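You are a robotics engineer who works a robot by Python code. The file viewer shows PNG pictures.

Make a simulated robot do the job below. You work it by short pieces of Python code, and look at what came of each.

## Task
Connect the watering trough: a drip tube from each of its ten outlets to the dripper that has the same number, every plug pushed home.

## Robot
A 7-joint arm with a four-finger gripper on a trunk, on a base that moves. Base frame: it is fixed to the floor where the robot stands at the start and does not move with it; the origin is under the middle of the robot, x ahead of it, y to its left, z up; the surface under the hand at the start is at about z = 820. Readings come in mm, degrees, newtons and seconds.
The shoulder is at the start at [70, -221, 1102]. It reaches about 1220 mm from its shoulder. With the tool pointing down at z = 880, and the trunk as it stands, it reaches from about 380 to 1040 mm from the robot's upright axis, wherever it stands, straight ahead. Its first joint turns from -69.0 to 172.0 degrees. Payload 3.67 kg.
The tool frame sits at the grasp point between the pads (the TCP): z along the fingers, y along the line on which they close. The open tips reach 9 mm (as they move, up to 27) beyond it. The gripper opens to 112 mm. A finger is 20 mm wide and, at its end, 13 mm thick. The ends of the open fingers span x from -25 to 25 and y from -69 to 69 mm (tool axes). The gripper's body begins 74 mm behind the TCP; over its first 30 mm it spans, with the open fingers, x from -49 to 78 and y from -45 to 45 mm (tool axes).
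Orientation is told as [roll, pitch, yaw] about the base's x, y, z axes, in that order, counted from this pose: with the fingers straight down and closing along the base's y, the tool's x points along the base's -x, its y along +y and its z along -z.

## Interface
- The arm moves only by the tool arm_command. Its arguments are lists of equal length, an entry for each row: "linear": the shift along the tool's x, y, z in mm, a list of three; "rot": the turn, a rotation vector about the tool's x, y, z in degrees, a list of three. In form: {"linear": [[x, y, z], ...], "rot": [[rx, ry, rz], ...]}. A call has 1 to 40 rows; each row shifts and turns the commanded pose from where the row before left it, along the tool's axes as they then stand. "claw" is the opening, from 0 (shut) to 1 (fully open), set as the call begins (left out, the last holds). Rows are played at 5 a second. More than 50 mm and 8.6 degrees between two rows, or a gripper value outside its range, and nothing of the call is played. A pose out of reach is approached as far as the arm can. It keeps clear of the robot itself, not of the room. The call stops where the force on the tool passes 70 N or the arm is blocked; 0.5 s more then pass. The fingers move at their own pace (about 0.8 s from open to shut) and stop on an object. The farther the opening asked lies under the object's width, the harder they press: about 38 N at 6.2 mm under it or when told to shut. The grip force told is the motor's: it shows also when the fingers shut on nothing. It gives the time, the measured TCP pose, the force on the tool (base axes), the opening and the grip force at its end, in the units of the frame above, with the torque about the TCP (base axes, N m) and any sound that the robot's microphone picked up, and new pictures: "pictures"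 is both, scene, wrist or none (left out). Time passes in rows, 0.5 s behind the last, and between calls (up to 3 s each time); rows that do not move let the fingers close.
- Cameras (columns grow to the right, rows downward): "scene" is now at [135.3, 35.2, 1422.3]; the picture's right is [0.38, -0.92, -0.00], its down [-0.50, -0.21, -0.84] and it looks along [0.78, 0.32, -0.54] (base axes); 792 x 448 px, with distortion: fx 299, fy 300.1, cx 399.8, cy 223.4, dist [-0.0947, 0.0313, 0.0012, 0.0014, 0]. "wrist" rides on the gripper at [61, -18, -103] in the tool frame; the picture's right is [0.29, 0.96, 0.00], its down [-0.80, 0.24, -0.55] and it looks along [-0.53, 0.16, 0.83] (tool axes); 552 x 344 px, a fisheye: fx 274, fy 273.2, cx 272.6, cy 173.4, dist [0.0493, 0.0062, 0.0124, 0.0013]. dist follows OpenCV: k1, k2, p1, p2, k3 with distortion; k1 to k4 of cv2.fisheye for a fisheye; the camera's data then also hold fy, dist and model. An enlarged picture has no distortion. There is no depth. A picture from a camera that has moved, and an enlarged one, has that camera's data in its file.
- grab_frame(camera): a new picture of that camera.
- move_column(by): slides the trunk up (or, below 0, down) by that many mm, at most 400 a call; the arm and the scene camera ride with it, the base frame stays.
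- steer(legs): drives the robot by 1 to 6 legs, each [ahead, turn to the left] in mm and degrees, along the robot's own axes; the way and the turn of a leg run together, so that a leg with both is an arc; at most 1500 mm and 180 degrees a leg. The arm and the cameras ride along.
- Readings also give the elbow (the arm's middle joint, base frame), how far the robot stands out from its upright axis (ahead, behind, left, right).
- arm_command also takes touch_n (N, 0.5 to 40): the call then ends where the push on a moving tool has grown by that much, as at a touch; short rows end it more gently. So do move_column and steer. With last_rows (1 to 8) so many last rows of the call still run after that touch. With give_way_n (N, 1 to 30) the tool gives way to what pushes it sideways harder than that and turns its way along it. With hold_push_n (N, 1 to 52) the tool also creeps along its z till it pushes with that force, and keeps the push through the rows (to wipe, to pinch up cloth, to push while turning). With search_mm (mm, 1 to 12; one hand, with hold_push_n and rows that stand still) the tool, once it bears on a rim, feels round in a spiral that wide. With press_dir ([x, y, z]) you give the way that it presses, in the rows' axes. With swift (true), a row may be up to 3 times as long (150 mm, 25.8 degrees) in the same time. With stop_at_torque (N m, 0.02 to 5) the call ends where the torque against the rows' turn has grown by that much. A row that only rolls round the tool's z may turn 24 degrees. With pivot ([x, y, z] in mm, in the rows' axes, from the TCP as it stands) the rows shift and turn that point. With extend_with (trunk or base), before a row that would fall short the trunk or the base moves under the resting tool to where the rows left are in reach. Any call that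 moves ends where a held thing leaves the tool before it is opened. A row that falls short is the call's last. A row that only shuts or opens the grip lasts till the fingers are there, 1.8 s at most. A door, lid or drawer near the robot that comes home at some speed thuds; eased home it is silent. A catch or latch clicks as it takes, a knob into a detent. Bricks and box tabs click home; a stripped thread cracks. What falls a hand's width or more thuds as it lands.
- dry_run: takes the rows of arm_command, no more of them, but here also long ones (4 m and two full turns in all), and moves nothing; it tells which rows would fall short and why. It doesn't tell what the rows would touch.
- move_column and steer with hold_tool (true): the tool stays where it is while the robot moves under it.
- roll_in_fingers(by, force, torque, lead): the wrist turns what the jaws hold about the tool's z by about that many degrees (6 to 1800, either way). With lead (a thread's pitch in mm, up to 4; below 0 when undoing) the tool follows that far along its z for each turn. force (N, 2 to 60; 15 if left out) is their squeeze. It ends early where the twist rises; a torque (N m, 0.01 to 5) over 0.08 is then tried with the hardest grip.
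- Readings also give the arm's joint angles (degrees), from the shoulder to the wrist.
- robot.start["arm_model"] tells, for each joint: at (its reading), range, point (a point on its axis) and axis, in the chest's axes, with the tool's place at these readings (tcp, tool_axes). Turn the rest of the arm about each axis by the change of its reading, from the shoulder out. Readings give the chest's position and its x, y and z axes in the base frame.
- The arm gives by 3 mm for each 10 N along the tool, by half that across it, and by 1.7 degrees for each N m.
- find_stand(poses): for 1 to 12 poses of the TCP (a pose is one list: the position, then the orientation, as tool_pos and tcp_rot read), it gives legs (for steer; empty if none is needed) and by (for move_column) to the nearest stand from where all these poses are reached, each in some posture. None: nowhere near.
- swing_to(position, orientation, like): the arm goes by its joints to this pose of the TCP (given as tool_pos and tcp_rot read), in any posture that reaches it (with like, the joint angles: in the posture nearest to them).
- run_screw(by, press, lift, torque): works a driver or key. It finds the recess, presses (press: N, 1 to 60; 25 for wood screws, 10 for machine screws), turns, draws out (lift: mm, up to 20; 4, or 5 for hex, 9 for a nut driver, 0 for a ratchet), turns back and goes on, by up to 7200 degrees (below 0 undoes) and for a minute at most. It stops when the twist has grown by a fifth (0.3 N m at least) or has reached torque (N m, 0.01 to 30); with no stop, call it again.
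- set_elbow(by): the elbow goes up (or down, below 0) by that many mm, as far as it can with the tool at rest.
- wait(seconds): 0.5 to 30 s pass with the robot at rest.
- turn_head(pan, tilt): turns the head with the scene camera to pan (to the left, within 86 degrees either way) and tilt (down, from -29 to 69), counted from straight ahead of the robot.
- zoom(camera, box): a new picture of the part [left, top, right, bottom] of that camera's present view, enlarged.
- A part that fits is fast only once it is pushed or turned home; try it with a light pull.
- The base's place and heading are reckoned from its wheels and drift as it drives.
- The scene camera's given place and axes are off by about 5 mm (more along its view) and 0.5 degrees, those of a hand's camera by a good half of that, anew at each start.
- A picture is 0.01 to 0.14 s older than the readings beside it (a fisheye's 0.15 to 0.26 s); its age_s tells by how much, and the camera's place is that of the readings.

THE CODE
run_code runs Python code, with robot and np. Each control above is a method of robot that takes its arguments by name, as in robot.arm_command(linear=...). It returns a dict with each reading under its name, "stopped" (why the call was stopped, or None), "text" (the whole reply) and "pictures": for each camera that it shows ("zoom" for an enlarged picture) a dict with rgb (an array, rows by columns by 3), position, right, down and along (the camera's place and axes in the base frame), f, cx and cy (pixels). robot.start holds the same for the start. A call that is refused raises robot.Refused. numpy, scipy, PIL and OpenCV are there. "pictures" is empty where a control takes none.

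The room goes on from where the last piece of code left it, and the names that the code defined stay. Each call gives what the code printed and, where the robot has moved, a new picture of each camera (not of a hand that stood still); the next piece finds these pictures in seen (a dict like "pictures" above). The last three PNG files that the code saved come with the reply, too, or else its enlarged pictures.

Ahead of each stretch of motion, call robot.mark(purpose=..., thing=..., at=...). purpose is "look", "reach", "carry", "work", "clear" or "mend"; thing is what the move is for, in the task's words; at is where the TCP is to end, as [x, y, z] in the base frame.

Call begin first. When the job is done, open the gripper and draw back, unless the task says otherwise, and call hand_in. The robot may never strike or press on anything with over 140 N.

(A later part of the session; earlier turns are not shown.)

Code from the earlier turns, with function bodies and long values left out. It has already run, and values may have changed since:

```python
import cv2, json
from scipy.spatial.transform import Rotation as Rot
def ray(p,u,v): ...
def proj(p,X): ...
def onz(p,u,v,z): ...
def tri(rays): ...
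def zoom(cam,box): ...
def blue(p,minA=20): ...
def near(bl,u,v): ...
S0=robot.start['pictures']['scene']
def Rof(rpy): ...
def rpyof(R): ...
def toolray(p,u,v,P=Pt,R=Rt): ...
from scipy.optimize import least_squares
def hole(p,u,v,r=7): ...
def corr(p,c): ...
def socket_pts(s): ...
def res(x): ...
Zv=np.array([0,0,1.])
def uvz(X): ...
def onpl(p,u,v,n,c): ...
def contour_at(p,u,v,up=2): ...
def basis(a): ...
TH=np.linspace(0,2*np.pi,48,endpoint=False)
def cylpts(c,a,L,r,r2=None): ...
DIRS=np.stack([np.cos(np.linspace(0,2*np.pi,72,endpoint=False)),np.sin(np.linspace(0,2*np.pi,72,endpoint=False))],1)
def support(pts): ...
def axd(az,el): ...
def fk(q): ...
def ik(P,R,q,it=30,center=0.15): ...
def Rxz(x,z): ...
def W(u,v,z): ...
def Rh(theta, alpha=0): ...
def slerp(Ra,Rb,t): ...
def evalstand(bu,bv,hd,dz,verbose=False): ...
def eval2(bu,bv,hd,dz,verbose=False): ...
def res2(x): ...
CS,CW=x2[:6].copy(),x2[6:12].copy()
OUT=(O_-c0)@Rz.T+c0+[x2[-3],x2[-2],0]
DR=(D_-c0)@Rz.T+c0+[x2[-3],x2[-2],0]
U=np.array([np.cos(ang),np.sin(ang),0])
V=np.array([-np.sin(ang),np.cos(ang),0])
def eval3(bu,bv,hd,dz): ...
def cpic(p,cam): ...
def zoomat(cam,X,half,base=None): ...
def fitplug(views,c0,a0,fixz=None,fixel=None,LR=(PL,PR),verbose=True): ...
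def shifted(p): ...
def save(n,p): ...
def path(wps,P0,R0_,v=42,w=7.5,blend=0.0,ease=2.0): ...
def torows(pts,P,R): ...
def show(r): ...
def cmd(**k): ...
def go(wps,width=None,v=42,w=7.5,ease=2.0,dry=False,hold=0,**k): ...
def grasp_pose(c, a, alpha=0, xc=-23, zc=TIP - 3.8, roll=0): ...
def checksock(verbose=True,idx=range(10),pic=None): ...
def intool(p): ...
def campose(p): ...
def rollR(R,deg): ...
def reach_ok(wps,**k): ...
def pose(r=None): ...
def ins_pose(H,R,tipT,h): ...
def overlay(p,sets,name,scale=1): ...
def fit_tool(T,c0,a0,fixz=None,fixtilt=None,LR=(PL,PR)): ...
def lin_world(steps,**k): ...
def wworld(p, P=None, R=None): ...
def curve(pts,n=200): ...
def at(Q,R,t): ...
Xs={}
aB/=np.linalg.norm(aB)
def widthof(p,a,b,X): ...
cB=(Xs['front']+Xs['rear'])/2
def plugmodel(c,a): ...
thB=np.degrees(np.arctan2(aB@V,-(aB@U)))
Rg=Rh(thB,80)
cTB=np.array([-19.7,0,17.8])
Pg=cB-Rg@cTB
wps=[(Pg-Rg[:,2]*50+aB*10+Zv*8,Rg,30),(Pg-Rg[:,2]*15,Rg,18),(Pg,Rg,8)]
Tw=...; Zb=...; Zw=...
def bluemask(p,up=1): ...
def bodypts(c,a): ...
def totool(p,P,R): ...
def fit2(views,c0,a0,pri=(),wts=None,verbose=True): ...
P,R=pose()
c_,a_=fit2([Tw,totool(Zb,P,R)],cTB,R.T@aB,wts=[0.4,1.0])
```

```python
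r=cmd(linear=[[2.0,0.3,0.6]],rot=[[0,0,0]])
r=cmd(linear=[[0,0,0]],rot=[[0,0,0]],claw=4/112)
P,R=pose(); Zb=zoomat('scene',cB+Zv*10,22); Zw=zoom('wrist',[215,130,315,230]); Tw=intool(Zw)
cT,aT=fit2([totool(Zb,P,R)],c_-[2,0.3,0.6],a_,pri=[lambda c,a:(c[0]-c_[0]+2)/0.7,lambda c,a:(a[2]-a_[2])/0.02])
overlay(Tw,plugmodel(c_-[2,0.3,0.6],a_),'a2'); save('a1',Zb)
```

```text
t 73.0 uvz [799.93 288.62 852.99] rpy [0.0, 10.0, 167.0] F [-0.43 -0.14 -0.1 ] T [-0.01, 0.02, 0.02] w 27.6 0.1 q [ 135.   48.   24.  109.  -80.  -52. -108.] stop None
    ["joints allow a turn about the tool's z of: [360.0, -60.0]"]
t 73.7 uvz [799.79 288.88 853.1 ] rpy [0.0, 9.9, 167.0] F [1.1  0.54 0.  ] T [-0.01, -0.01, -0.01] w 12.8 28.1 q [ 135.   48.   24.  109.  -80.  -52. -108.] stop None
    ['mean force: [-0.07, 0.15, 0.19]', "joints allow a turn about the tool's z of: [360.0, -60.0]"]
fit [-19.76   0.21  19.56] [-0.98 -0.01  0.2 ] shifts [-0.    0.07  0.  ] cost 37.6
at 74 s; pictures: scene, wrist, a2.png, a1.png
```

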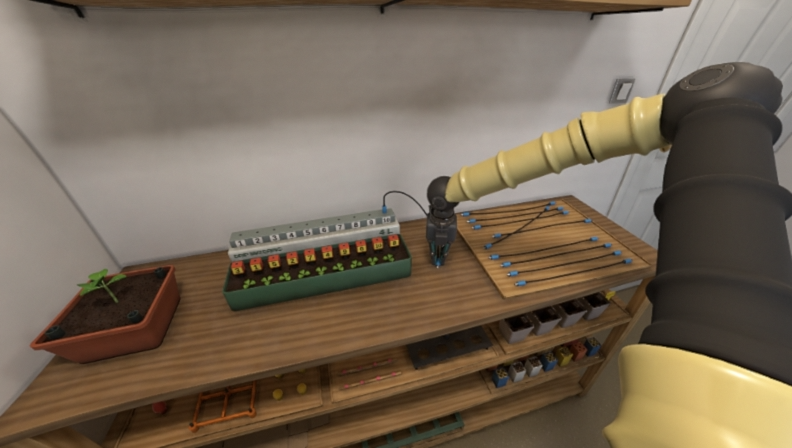

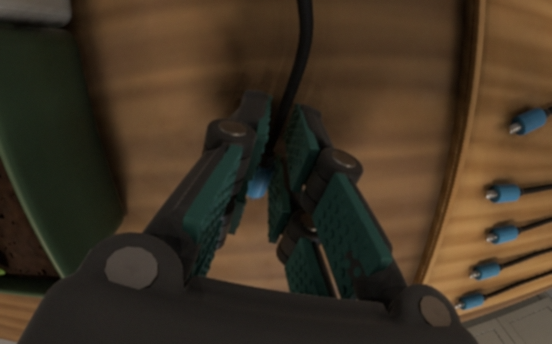

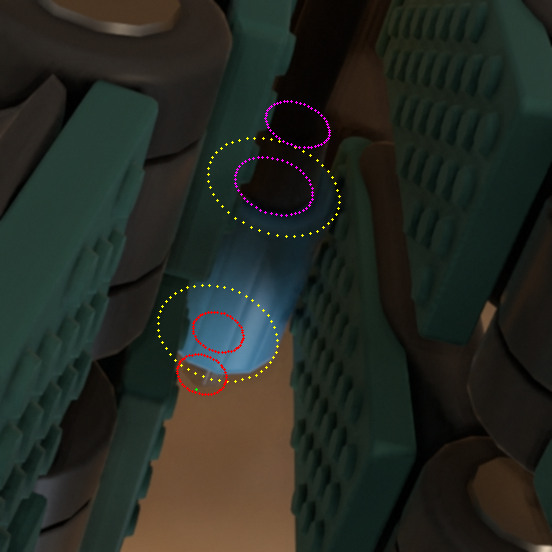

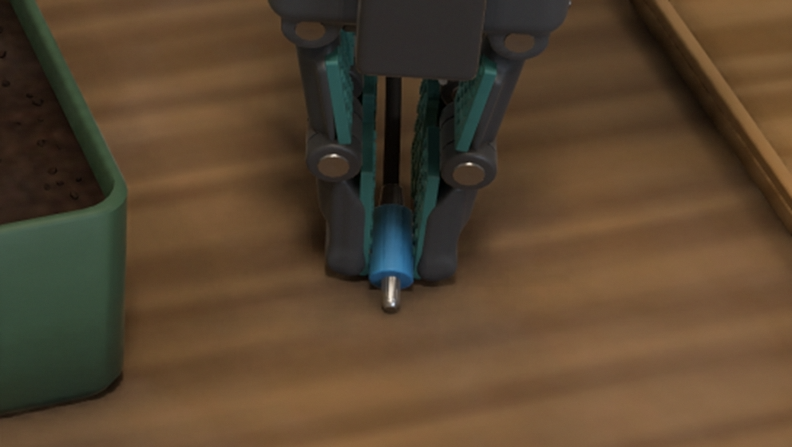

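```python
cT=np.array([-19.5,0.1,19.4]); aT=np.array([-0.98,0,0.2]); aT/=np.linalg.norm(aT)
def ins_R(theta,aT):
    R=Rh(theta,np.degrees(np.arctan2(aT[2],-aT[0])))
    a=R@aT; ax=np.cross(a,-Zv); return Rot.from_rotvec(ax).as_matrix()@R
def pre_pose(H,theta,cT,aT,h=7):
    R=ins_R(theta,aT); return H+Zv*h-R@(cT+21*aT),R
Ppre,Ri=pre_pose(DR[8],32,cT,aT)
P,R=pose()
wps=[(P+Zv*45,slerp(R,Ri,0.2),22),(W(778,400,975),slerp(R,Ri,0.8),32),(Ppre+Zv*14,Ri,24),(Ppre,Ri,10)]
robot.mark(purpose='carry',thing='plug for dripper 10',at=[float(a) for a in Ppre])
def look_hole(H,cT,aT,gain=1.5):
    P,R=pose(); Zw=zoom('wrist',[215,145,305,235]); Tw=intool(Zw); up=R.T@Zv
    Hm=R.T@(H-P); uv=proj(Tw,Hm)[0]
    Tv=dict(Tw); Tv['rgb']=np.clip(Tw['rgb']*gain,0,255)
    e1,e2=basis(up)[1:]; ring=Hm+3.6*(np.cos(TH)[:,None]*e1+np.sin(TH)[:,None]*e2)
    overlay(Tv,plugmodel(cT,aT)+[(ring,(0,255,255))],'a1',1.0)
    print('hole by model in tool',Hm,'px',uv)
    return Tw,Hm,up
if reach_ok(wps):
    r=go(wps,ease=2)
    Tw,Hm,up=look_hole(DR[8],cT,aT)
    Zs=cpic(zoom('scene',[320,160,460,280]),'scene'); save('a2',Zs)
```

```text
t 77.0 uvz [806.6  476.05 975.27] rpy [-0.3, 78.9, 156.5] F [-0.61  0.6  -1.2 ] T [0.03, 0.0, 0.01] w 12.8 28.1 q [ 131.   14.   30.  124. -133.  -93.  -31.] stop None
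    ["joints allow a turn about the tool's z of: [230.0, -130.0]"]
hole by model in tool [-46.18   0.24  25.67] px [206.66 368.9 ]
at 77 s; pictures: scene, wrist, a1.png, a2.png
```

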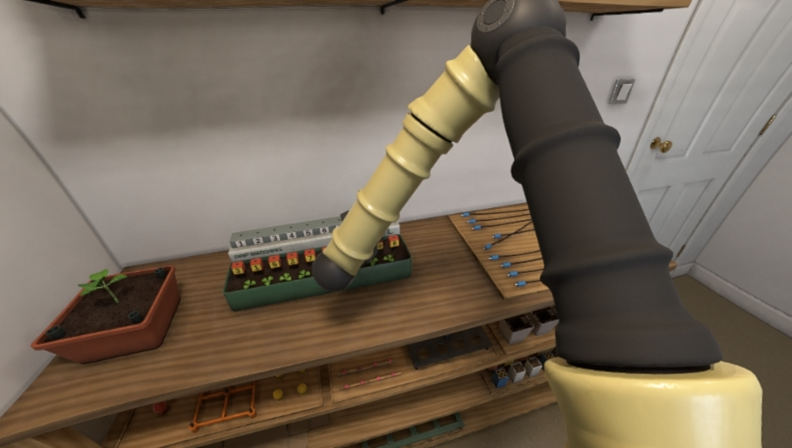

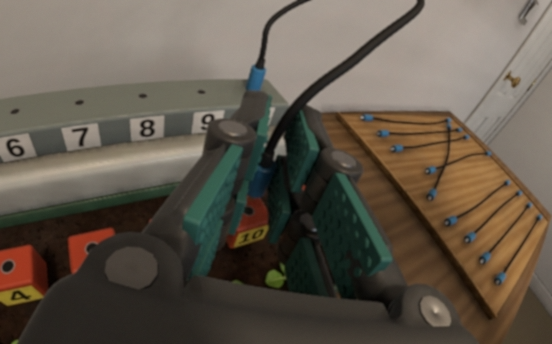

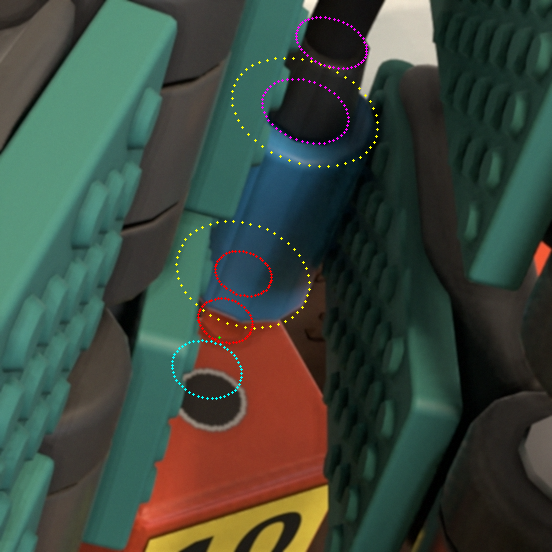

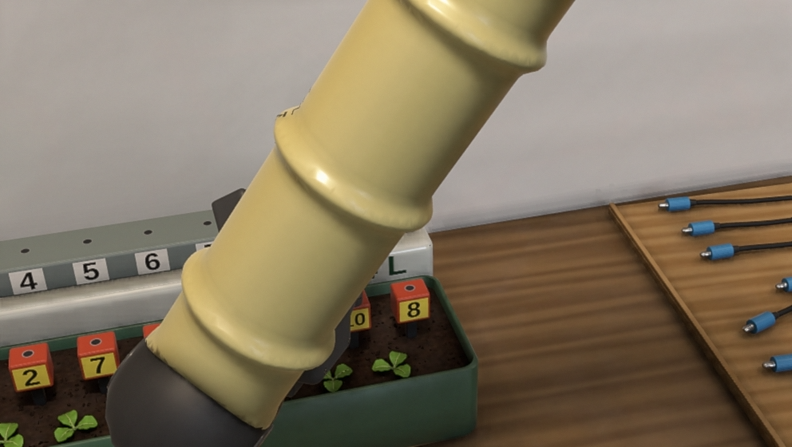

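```python
OUT[:,2]=943; DR[:,2]=923; CS[3:]+=np.stack([S0['right'],S0['down'],S0['along']],1).T@np.array([0,0,0.])
def miss(Tw,uv,H,cT,aT):
    P,R=pose(); up=R.T@Zv; o,d=ray(Tw,*uv); Hh=o+d*((H[2]-P[2])-o@up)/(d@up)
    tip=cT+21*aT; gap=(tip-Hh)@up; on=tip+aT*gap/(-aT@up); e=Hh-on
    Hm=R.T@(H-P); em=Hm-on
    print('hole',Hh,'gap %.1f'%gap,'miss by picture',e,'by model',em)
    return e,em,gap
e,em,gap=miss(Tw,(213,400),DR[8],cT,aT)
```

```text
hole [-48.54   1.63  23.97] gap 8.4 miss by picture [-0.26  1.53 -1.3 ] by model [0.16 0.14 0.79]
at 77 s; pictures: none, as the robot has not moved
```

```python
def enter(lat_tool,gap,extra=3.0):
    P,R=pose(); lat=R@np.array(lat_tool,float); lat[2]=0; d=gap+extra
    steps=[lat-Zv*2.0]; d-=2
    while d>1e-6:
        s=min(d,2.5 if d>7 else 1.5); steps.append(-Zv*s); d-=s
    r=lin_world(steps,touch_n=7); print('  went',uvz(pose()[0]-P),'of',round(gap+extra,1)); return r
def press(d=10.5,lat=None,F=22):
    P,R=pose(); n=int(np.ceil(d/1.3)); steps=[-Zv*d/n for _ in range(n)]
    if lat is not None: steps[0]=steps[0]+lat
    r=lin_world(steps,touch_n=F); print('  went',uvz(pose()[0]-P)); return r
def holepic(name='a1',gain=1.6):
    Z=zoom('wrist',[215,145,305,235]); save(name,np.clip(Z['rgb']*gain,0,255)); return Z
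robot.mark(purpose='work',thing='plug into dripper 10',at=[float(a) for a in Ppre-Zv*18])
r=enter([0,1.4,-0.7],gap); holepic();
```

```text
t 78.7 uvz [804.31 475.76 967.13] rpy [-0.9, 78.8, 156.2] F [ 0.22  1.38 -0.4 ] T [0.07, 0.0, 0.02] w 12.8 27.7 q [ 130.   14.   30.  124. -134.  -93.  -30.] stop stopped in row 6: the force on the tool changed by as much as was asked; the commanded pose now lies on the row's line, as far along as the tool got
    ["joints allow a turn about the tool's z of: [230.0, -120.0]", "stopped in row 6: the force on the tool changed by as much as was asked; the commanded pose now lies on the row's line, as far along as the tool got"]
  went [-2.29 -0.3  -8.15] of 11.4
at 79 s; pictures: scene, wrist, a1.png
```

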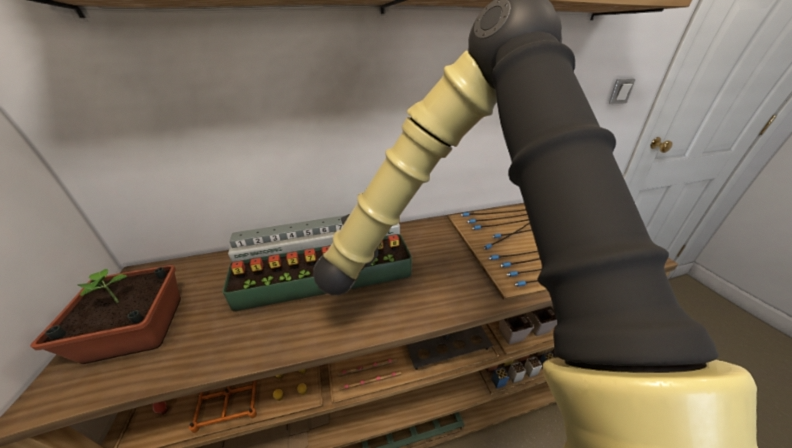

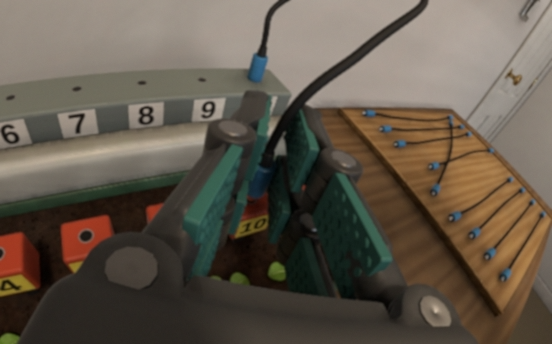

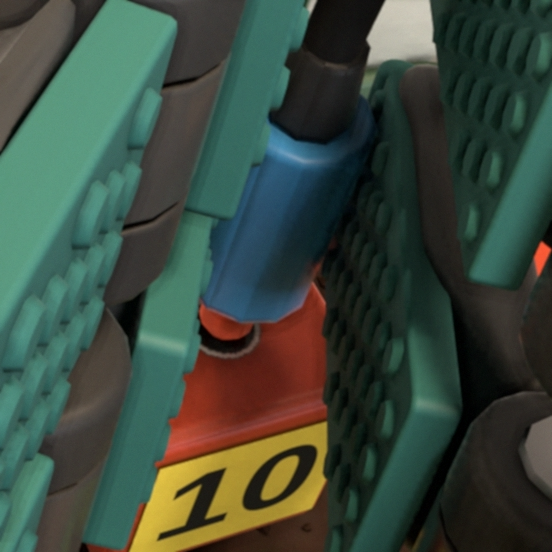

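```python
P,R=pose(); lat=R@np.array([0,0.2,-0.6]); lat[2]=0
r=press(12,lat); holepic();
```

```text
t 81.0 uvz [804.36 475.9  957.63] rpy [-0.7, 79.2, 156.3] F [ 0.86 -0.34  7.7 ] T [0.01, -0.11, -0.03] w 12.8 28.0 q [ 129.   14.   29.  124. -134.  -94.  -29.] stop None
    ["joints allow a turn about the tool's z of: [230.0, -120.0]", 'heard: snap']
  went [ 0.04  0.14 -9.5 ]
at 81 s; pictures: scene, wrist, a1.png
```

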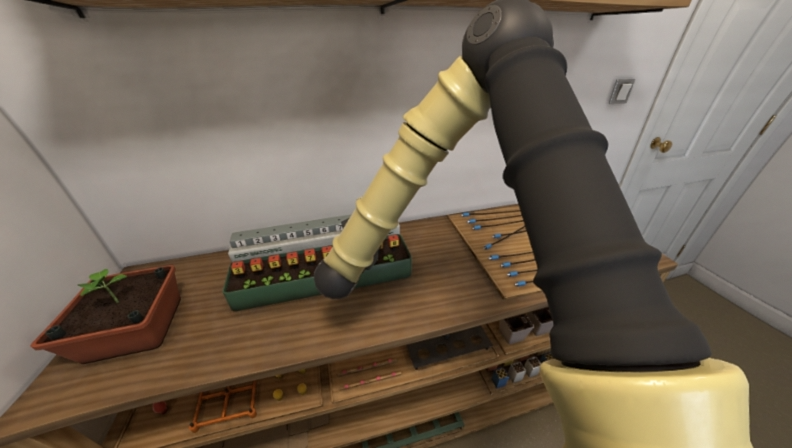

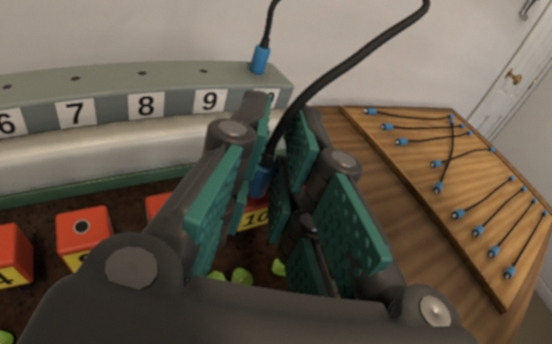

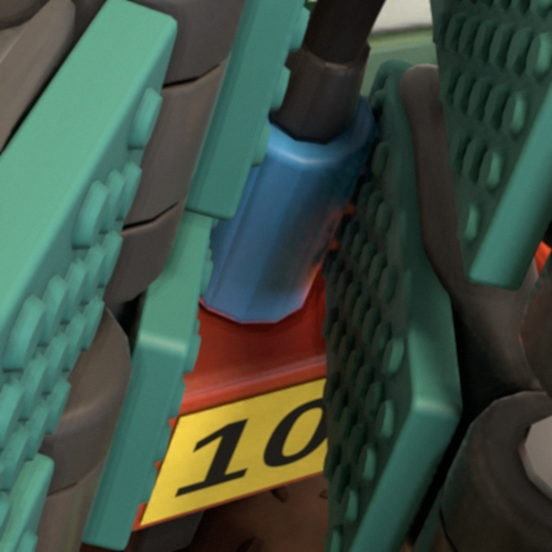

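```python
r=lin_world([Zv*1.3,Zv*1.2,Zv*0,Zv*0]); holepic();
Zs=cpic(zoom('scene',[445,190,650,305]),'scene'); save('a2',Zs)
```

```text
t 81.8 uvz [805.08 476.21 958.23] rpy [0.1, 78.7, 157.0] F [0.57 0.42 1.7 ] T [0.02, -0.06, 0.0] w 12.8 27.6 q [ 130.   14.   29.  124. -134.  -93.  -29.] stop None
    ['mean force: [0.35, 0.1, 1.69]', "joints allow a turn about the tool's z of: [230.0, -120.0]"]
at 82 s; pictures: scene, wrist, a1.png, a2.png
```

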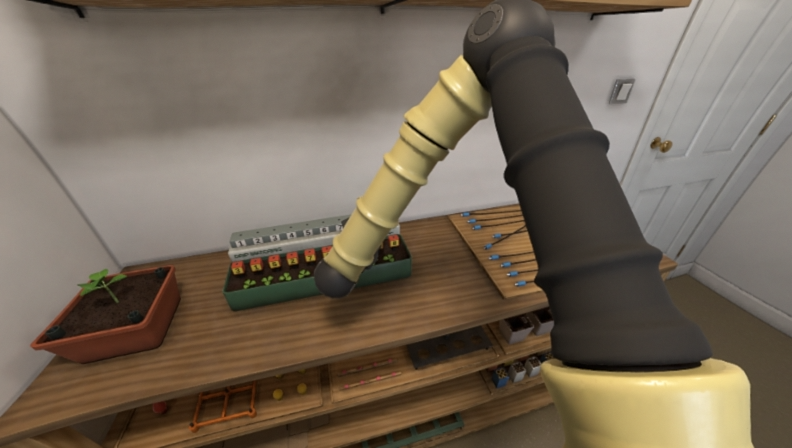

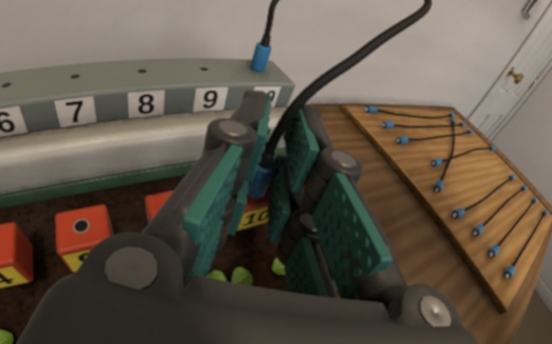

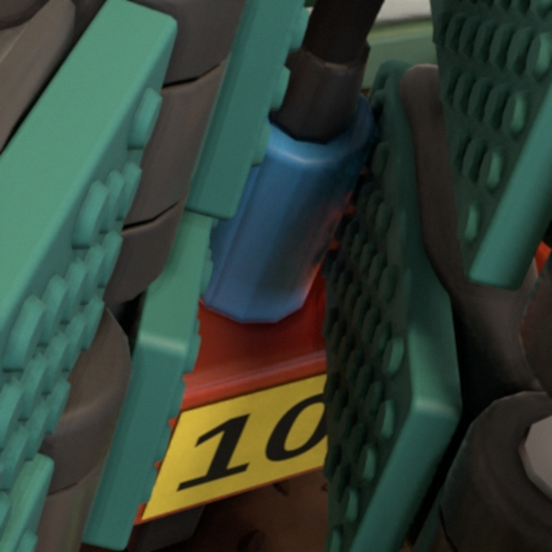

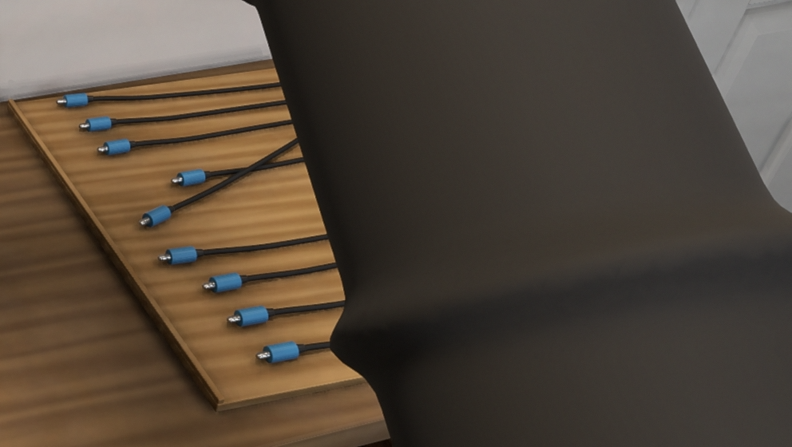

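```python
r=lin_world([Zv*1.0,Zv*1.0,Zv*0,Zv*0]); holepic();
ZPs=835.8
def trayplug(c0,a0=None):
    Z=zoomat('scene',c0,14); a0=V if a0 is None else a0
    c,a=fit2([Z],c0,a0,pri=[lambda c,a:(c[2]-ZPs)/0.05,lambda c,a:a[2]/0.005],wts=[0.01],verbose=False)
    print('tray plug',uvz(c),'az',round(float(np.degrees(np.arctan2(a@V,a@U))),1)); return c,a,Z
TP=[]
for c,a,m in sorted(blue(Zs,60),key=lambda b:-b[0][1]):
    c0=onz(Zs,*c,ZPs)
    if c0@V>0: TP.append(trayplug(c0)[:2])
```

```text
t 82.7 uvz [804.72 475.44 957.99] rpy [-0.2, 78.4, 156.6] F [ 1.82  0.62 -6.4 ] T [0.13, 0.05, 0.05] w 12.8 27.8 q [ 130.   14.   29.  124. -134.  -93.  -30.] stop None
    ['mean force: [1.35, 1.08, -6.19]', "joints allow a turn about the tool's z of: [230.0, -120.0]"]
tray plug [633.15 111.87 835.8 ] az 87.1
tray plug [673.16 110.59 835.8 ] az 87.3
tray plug [712.89 107.9  835.8 ] az 88.1
tray plug [752.96 123.89 835.8 ] az 84.0
tray plug [806.01 116.25 835.8 ] az 106.8
tray plug [848.18  56.8  835.8 ] az 89.2
tray plug [912.43  97.88 835.8 ] az 88.3
tray plug [953.84  95.93 835.8 ] az 86.9
tray plug [1000.88   97.51  835.8 ] az 82.5
at 83 s; pictures: scene, wrist, a1.png
```

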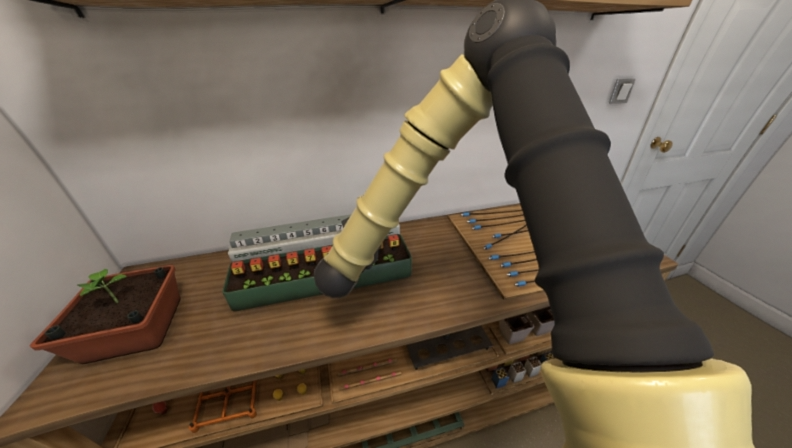

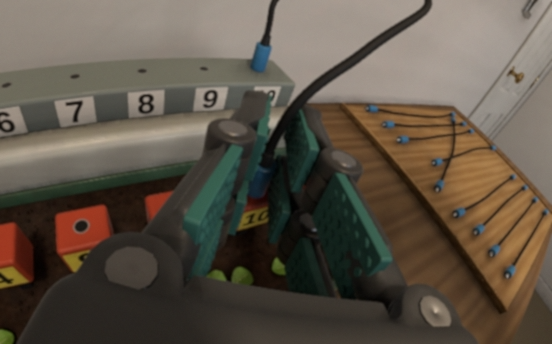

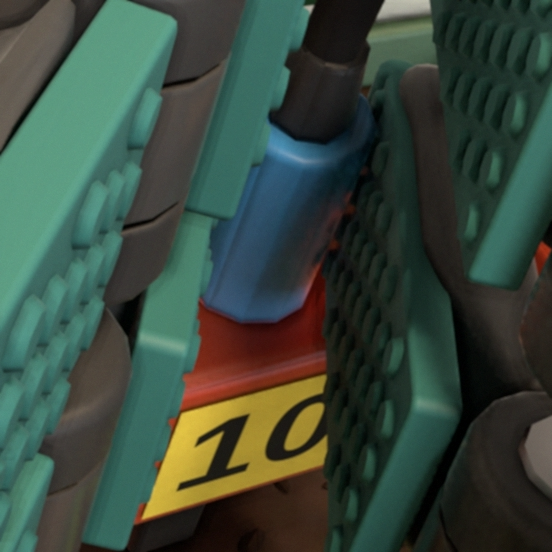

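```python
def tray_grasp(c,a,alpha=1.5,xc=-23.5,ztray=827.3,clear=0.6,roll=0):
    a=a.copy(); a[2]=0; a/=np.linalg.norm(a)
    d=Rot.from_rotvec(a*np.radians(roll)).apply(-Zv)
    R=Rxz(-a,d*np.cos(np.radians(alpha))+a*np.sin(np.radians(alpha)))
    c=np.array([c[0],c[1],ztray+6.5])
    low=max(-(R@np.array([25,s*17,26.7]))[2] for s in (1,-1))
    # slide along the tool's z so that the lowest corner is 'clear' above the tray
    P=c-R@np.array([xc,0,0]); t=(ztray+clear+low-P[2])/R[2,2]; P=P+R[:,2]*t
    return P,R
def release(width=26):
    return cmd(linear=[[0,0,0]],rot=[[0,0,0]],claw=width/112)
def backdir():
    P,R=pose(); h=R[:,2].copy(); h[2]=0; return P,R,h/np.linalg.norm(h)
cA,aA=TP[0]
Pg,Rg=tray_grasp(cA,aA); print(uvz(Pg))
P,R,h=backdir()
robot.mark(purpose='clear',thing='plug in dripper 10',at=[float(a) for a in P-h*45])
wps=[(P-h*45+Zv*8,R,18),(W(700,330,975),slerp(R,Rg,0.5)),(Pg+Zv*50,Rg),(Pg+Zv*3.5,Rg,15)]
if reach_ok(wps):
    release()
    robot.mark(purpose='reach',thing='plug of the drip tube for outlet 9',at=[float(a) for a in Pg])
    r=go(wps,ease=2)
    Zb=zoomat('scene',cA+Zv*10,22); Zw=zoom('wrist',[215,130,315,230]); Tw=intool(Zw); P,R=pose()
    c_,a_=fit2([Tw,totool(Zb,P,R)],R.T@(cA-P),R.T@aA,wts=[0.4,1.0]); print(uvz(P+R@c_))
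    overlay(Tw,plugmodel(c_,a_),'a2'); save('a1',Zb)
    Zs=cpic(zoom('scene',[330,150,470,290]),'scene'); save('a3',Zs)
```

```text
[631.95  87.83 855.25]
t 84.2 uvz [803.74 475.62 958.52] rpy [-0.4, 78.5, 156.5] F [ 0.25 -0.34 -0.6 ] T [0.0, -0.01, 0.02] w 25.4 0.0 q [ 130.   14.   29.  124. -134.  -93.  -29.] stop None
    ['mean force: [0.05, 0.51, -1.28]', "joints allow a turn about the tool's z of: [230.0, -120.0]"]
t 88.9 uvz [632.72  86.64 859.52] rpy [-0.1, -1.4, 96.1] F [-1.29 -0.5  -0.3 ] T [0.02, -0.03, 0.02] w 25.4 0.0 q [145.  94.  36. 116. -92. -91. -58.] stop None
    ["joints allow a turn about the tool's z of: [230.0, -110.0]"]
fit [-23.05  -0.06  25.29] [-0.99  0.01  0.09] shifts [ 0.06 -0.04 -0.89  0.08  0.01 -0.56] cost 73.9
[633.98 110.28 834.81]
at 89 s; pictures: scene, wrist, a2.png, a1.png, a3.png
```

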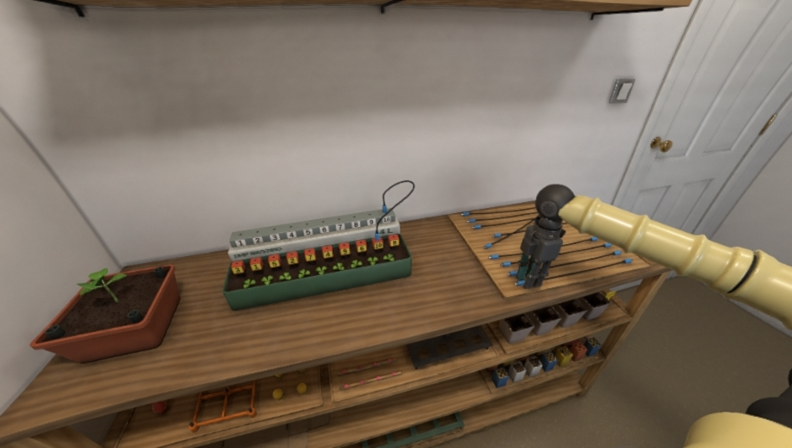

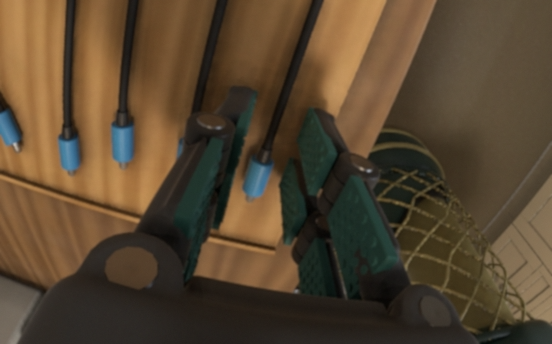

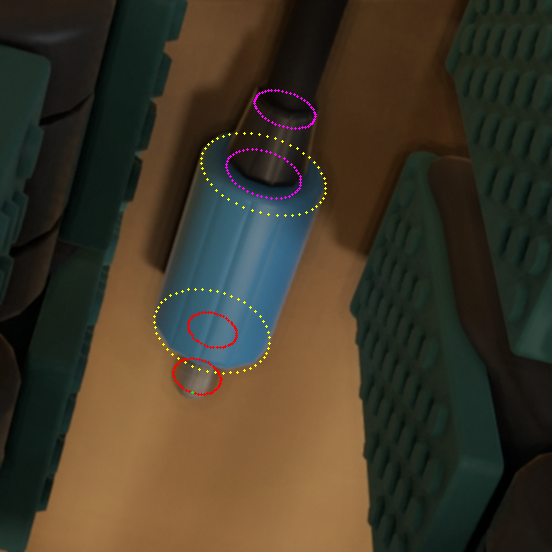

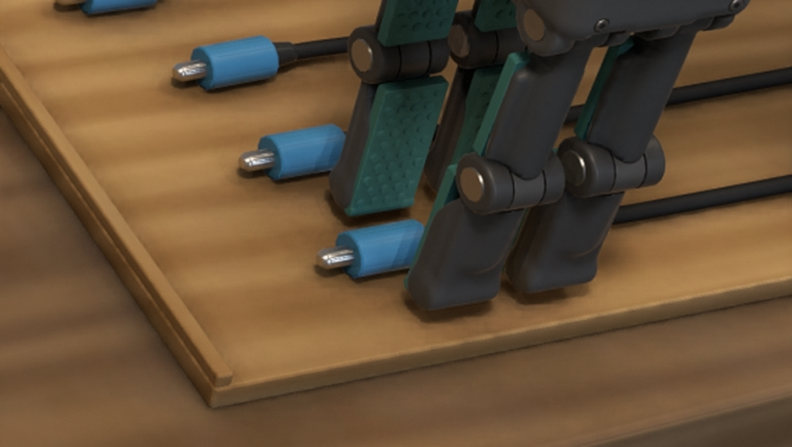

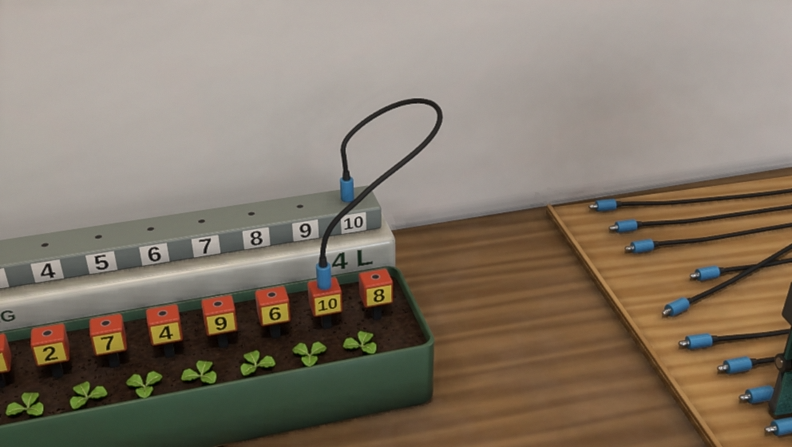

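```python
P,R=pose()
r=lin_world([R@np.array([0.4,0,0])-Zv*1.2]+[-Zv*0.9]*5,touch_n=2.5)
P1,R=pose(); print(uvz(P1-P))
Zw=zoom('wrist',[215,130,315,230]); Tw=intool(Zw)
c_,a_=fit2([Tw],c_-[0,0,4],a_,pri=[lambda c,a:(a[2]-0.03)/0.01],wts=[0.01])
c_,a_=fit2([Tw],c_,a_,pri=[lambda c,a:(a[2]-0.03)/0.01,lambda c,a:(c[2]-20.8)/0.05],wts=[0.01])
overlay(Tw,plugmodel(c_,a_),'a2')
```

```text
t 90.8 uvz [632.29  86.3  857.08] rpy [-0.1, -1.4, 96.0] F [ 0.51  0.02 -0.2 ] T [0.05, -0.02, 0.01] w 25.4 0.0 q [144.  94.  36. 116. -92. -91. -58.] stop stopped in row 6: the force on the tool changed by as much as was asked; the commanded pose now lies on the row's line, as far along as the tool got
    ["joints allow a turn about the tool's z of: [230.0, -110.0]", "stopped in row 6: the force on the tool changed by as much as was asked; the commanded pose now lies on the row's line, as far along as the tool got"]
[-0.44 -0.33 -2.44]
fit [-24.02  -0.03  19.27] [-1.   -0.    0.03] shifts [-0.    0.   -0.24] cost 7.5
fit [-25.11   0.18  20.8 ] [-1.   -0.    0.03] shifts [-0.    0.   -0.12] cost 7.7
at 91 s; pictures: scene, wrist, a2.png
```

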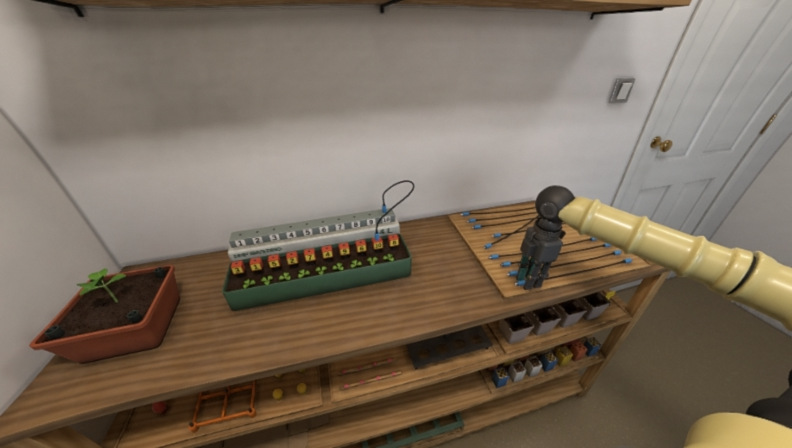

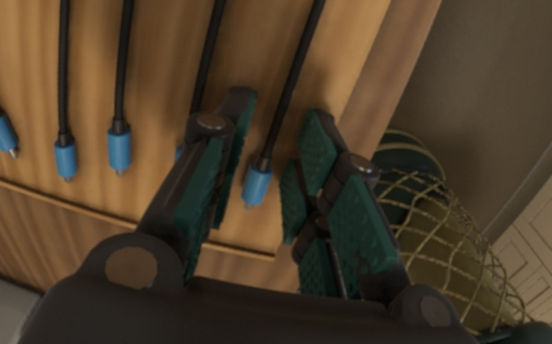

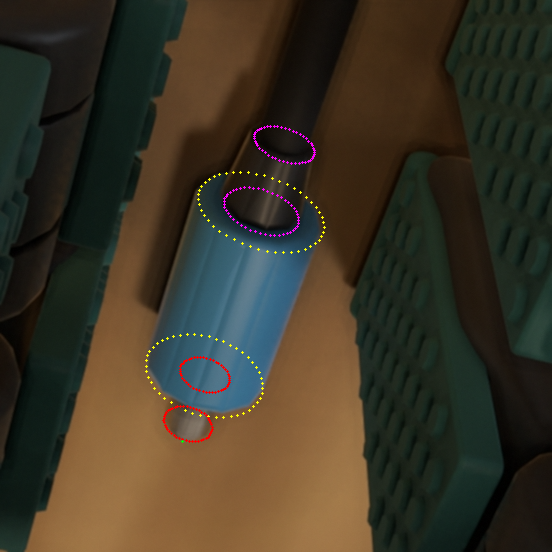

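```python
def grip():
    return cmd(linear=[[0,0,0]],rot=[[0,0,0]],claw=4/112)
grip()
Zw=zoom('wrist',[215,130,315,230]); TwA=intool(Zw); cT=np.array([-24.7,0.1,20.4]); aT=np.array([-1,0,0.027]); overlay(TwA,plugmodel(cT,aT),'a2')
P,R=pose(); k=8; vk=OUT[k]@V
Rc=rollR(Rh(35,-5),60)
wps=[(P+Zv*35,R,18),(W(645,270,1090),slerp(R,Rc,0.6)),(W(660,450,1195),Rc),(W(662,vk+160,1185),Rc)]
robot.mark(purpose='carry',thing='drip tube for outlet 9',at=[float(a) for a in OUT[k]+Zv*35])
if reach_ok(wps):
    r=go(wps,ease=3)
    Zs=cpic(zoom('scene',[200,110,500,350]),'scene'); save('a1',Zs)
```

```text
t 91.6 uvz [632.15  86.2  856.9 ] rpy [-0.1, -1.4, 96.1] F [-0.44 -0.23  0.3 ] T [-0.02, 0.02, -0.02] w 12.8 31.5 q [144.  94.  36. 116. -92. -91. -58.] stop None
    ['mean force: [-0.04, -0.27, 0.15]', "joints allow a turn about the tool's z of: [230.0, -110.0]"]
21 would fall short: row 11, 12, 13 (row 11: joint 4 at its end (1 is at the shoulder); short by 12.0 mm and 3.0 degrees; another posture of the arm reaches the last pose; with extend_with the robot looks for a place from which the rows are in reach)
at 92 s; pictures: scene, wrist, a2.png
```

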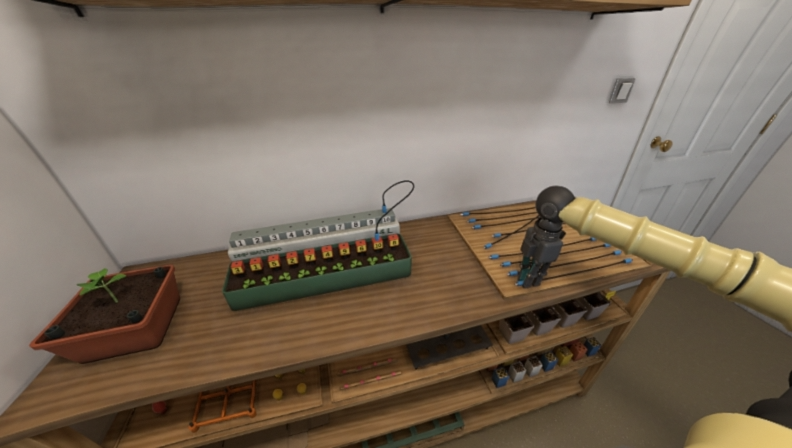

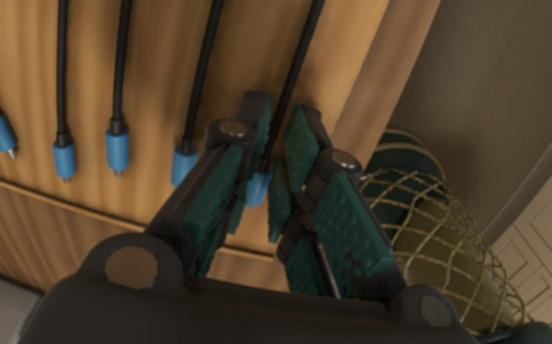

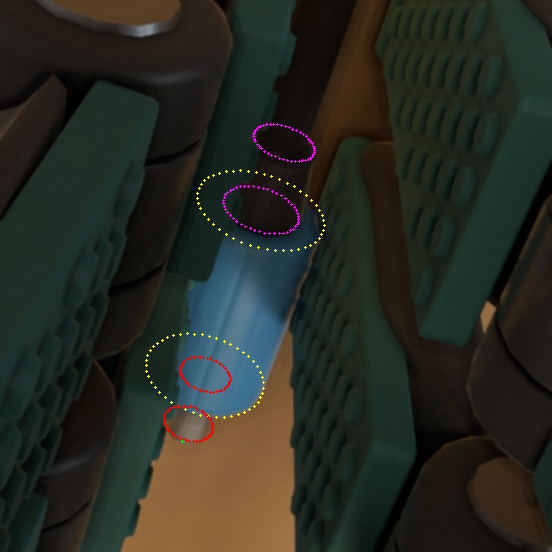

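```python
wps=[(P+Zv*35,R,18),(W(680,270,1090),slerp(R,Rc,0.55)),(W(705,450,1195),slerp(R,Rc,0.95)),(W(690,vk+160,1185),Rc)]
if reach_ok(wps,ease=3):
    r=go(wps,ease=3)
    Zs=cpic(zoom('scene',[200,110,500,350]),'scene'); save('a1',Zs)
```

```text
t 96.5 uvz [ 690.65  627.98 1184.17] rpy [-95.4, 29.7, 61.2] F [ 0.44  0.23 -0.6 ] T [0.01, -0.02, -0.03] w 12.8 31.7 q [ 150.   -2.   44.  125. -110. -105.   25.] stop None
    ["joints allow a turn about the tool's z of: [150.0, -140.0]"]
at 97 s; pictures: scene, wrist, a1.png
```

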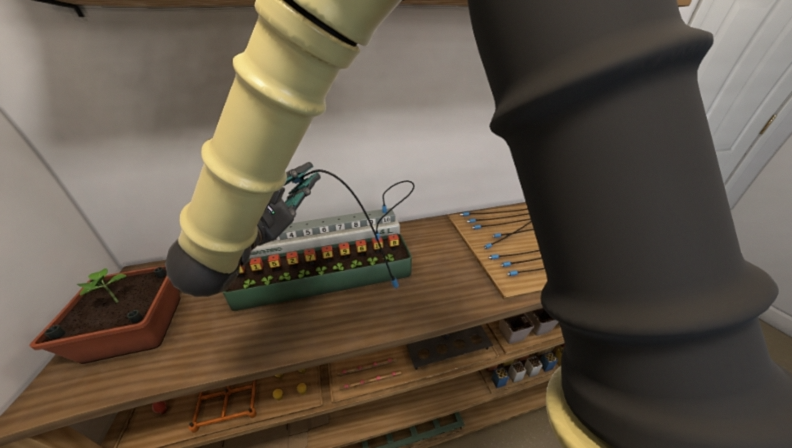

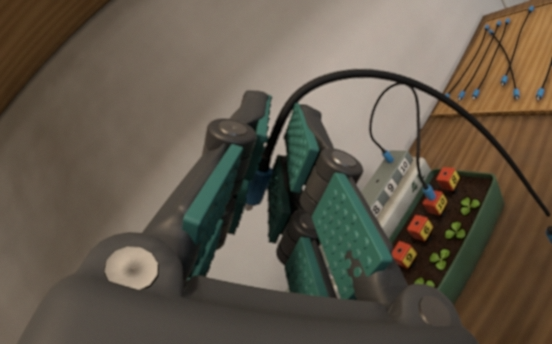

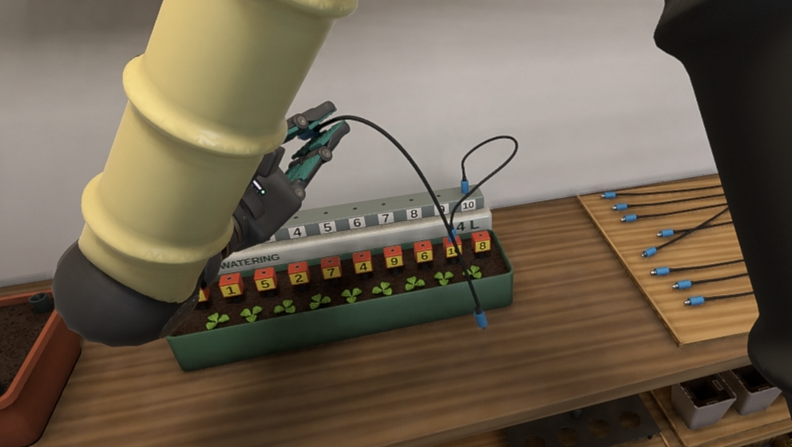

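```python
for i in range(2):
    s_=cpic(robot.grab_frame(camera='scene')['pictures']['scene'],'scene'); w_=wworld(robot.grab_frame(camera='wrist')['pictures']['wrist'])
    b=[x for x in blue(s_,8) if abs(x[0][0]-395)<30 and x[0][1]>265]; print([x[0] for x in b])
Zw=wworld(zoom('wrist',[470,170,552,270])); save('a1',Zw)
for uv in [(549,230),(552,238)]:
    X,e=tri([ray(s_,*b[0][0]),ray(w_,*uv)]); print(uvz(X),e)
```

```text
[array([373.93, 287.04])]
[array([374.03, 286.74])]
[639.39 505.26 944.78] [12.87, 12.87]
[637.04 507.99 943.02] [8.94, 8.94]
at 99 s; pictures: a1.png
```

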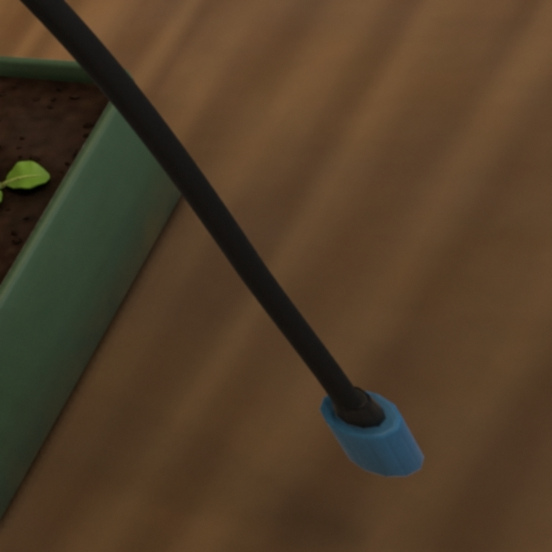

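```python
X,e=tri([ray(s_,*b[0][0]),ray(Zw,*blue(Zw,300)[0][0])]); P,R=pose(); print(uvz(X),e,'from plug',uvz(X-(P+R@cT)),'from tcp',uvz(X-P))
```

```text
[663.45 511.21 906.93] [1.29, 1.29] from plug [ -56.94 -121.97 -266.51] from tcp [ -27.2  -116.77 -277.24]
at 99 s; pictures: none, as the robot has not moved
```

```python
OFF=W(-2,-0.3,0)
Ppre,Ri=pre_pose(OUT[k]+OFF,45,cT,aT)
wps=[(W(705,vk+150,1090),rollR(Rh(36,-4),55),30),(W(775,vk+105,1030),rollR(Rh(40,-2),38),28),(W(850,vk+55,1006),rollR(Ri,14),24),(Ppre+Zv*4,Ri,20),(Ppre,Ri,8)]
robot.mark(purpose='carry',thing='plug for outlet 9',at=[float(a) for a in Ppre])
if reach_ok(wps,ease=2):
    r=go(wps,ease=2)
    Tw,Hm,up=look_hole(OUT[k]+OFF,cT,aT)
    Zs=cpic(zoom('scene',[290,160,470,330]),'scene'); save('a2',Zs)
```

```text
t 103.2 uvz [909.27 479.51 997.58] rpy [1.9, 88.7, 145.8] F [ 0.4  -0.06  0.4 ] T [0.01, 0.01, -0.02] w 12.8 31.6 q [ 131.   -6.   15.  104. -115.  -84.  -28.] stop None
    ["joints allow a turn about the tool's z of: [230.0, -90.0]"]
hole by model in tool [-54.16   0.45  18.47] px [183.9  474.68]
at 103 s; pictures: scene, wrist, a1.png, a2.png
```

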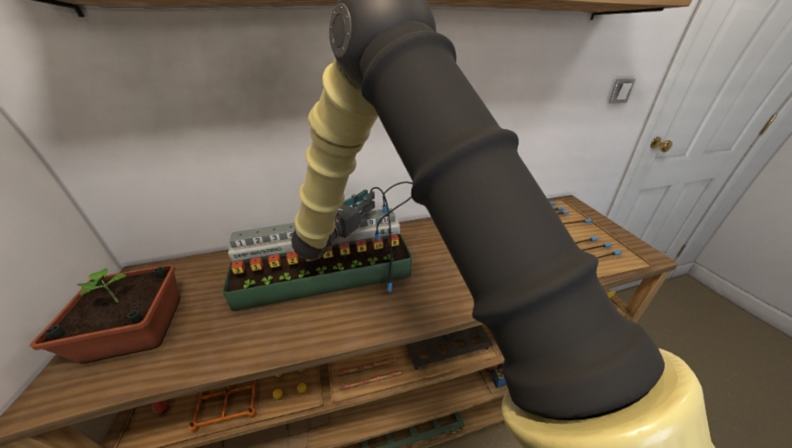

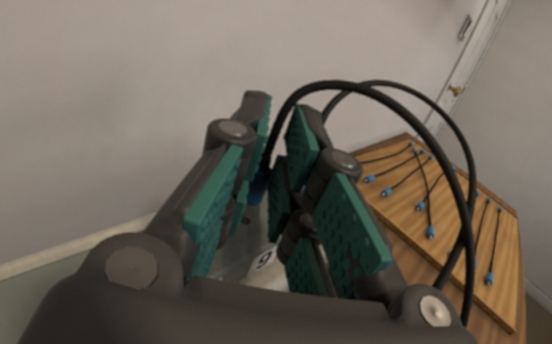

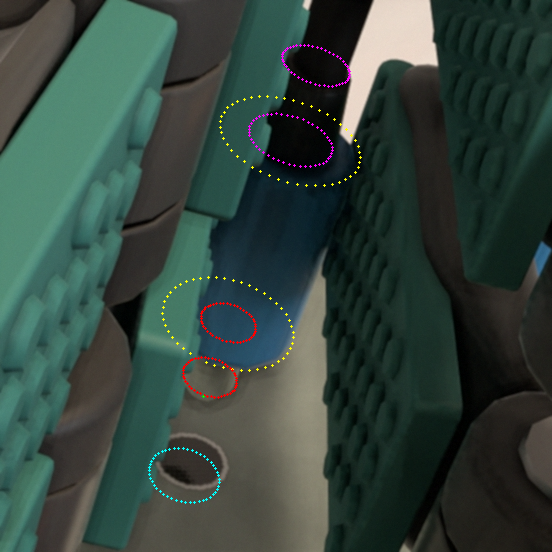

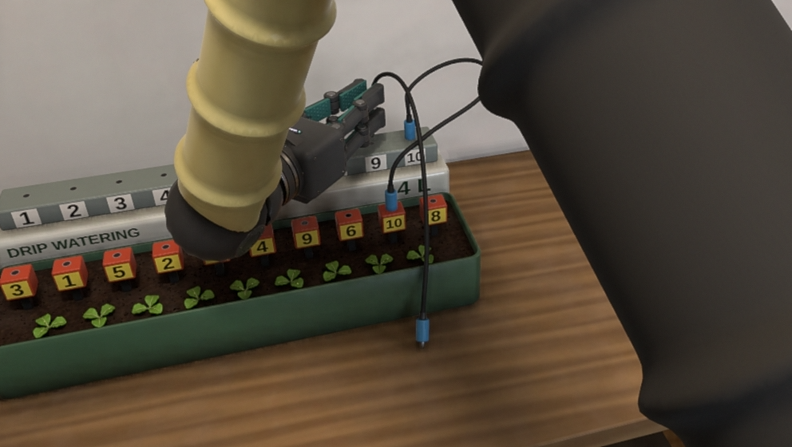

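```python
e,em,gap=miss(Tw,(192,461.5),OUT[k]+OFF,cT,aT)
print(uvz(np.array(r['tool_pos'])),uvz(campose(r['pictures']['wrist'])[0]),uvz(Ppre))
```

```text
hole [-54.12   1.1   20.51] gap 8.4 miss by picture [-0.02  1.   -0.68] by model [-0.06  0.35 -2.72]
[909.53 478.77 997.2 ] [909.   480.25 997.96] [907.18 480.99 996.25]
at 103 s; pictures: none, as the robot has not moved
```

```python
robot.mark(purpose='work',thing='plug into outlet 9',at=[float(a) for a in Ppre-Zv*17])
r=enter([0,0.9,-1.1],gap); holepic();
```

```text
t 104.9 uvz [906.8  481.8  986.79] rpy [-0.6, 88.8, 143.4] F [-1.46  1.04  4.9 ] T [-0.04, -0.05, -0.03] w 12.8 31.7 q [ 130.   -6.   15.  104. -115.  -85.  -27.] stop None
    ["joints allow a turn about the tool's z of: [220.0, -100.0]"]
  went [ -2.47   2.29 -10.79] of 11.4
at 105 s; pictures: scene, wrist, a1.png
```

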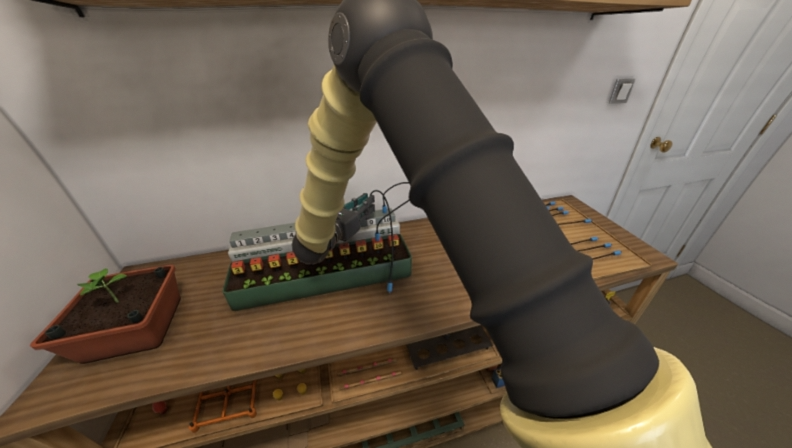

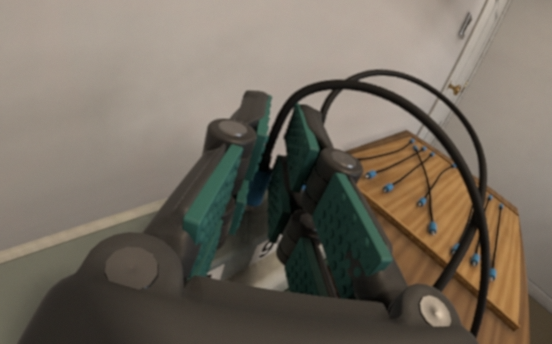

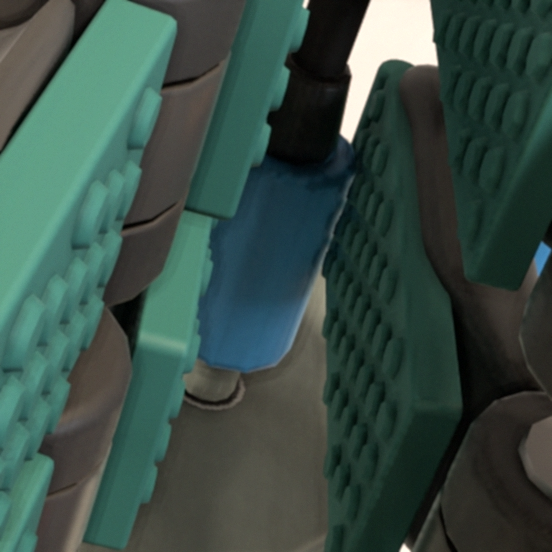

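```python
r=press(10.5); holepic();
Zs=cpic(zoom('scene',[340,170,440,310]),'scene'); save('a2',Zs)
```

```text
t 106.9 uvz [905.9  481.97 980.21] rpy [-10.4, 89.4, 133.6] F [ 0.1  -0.02 13.6 ] T [-0.21, -0.28, -0.02] w 12.8 31.2 q [ 129.   -7.   15.  104. -115.  -85.  -26.] stop None
    ["joints allow a turn about the tool's z of: [220.0, -100.0]", 'heard: snap']
  went [-0.9   0.17 -6.57]
at 107 s; pictures: scene, wrist, a1.png, a2.png
```

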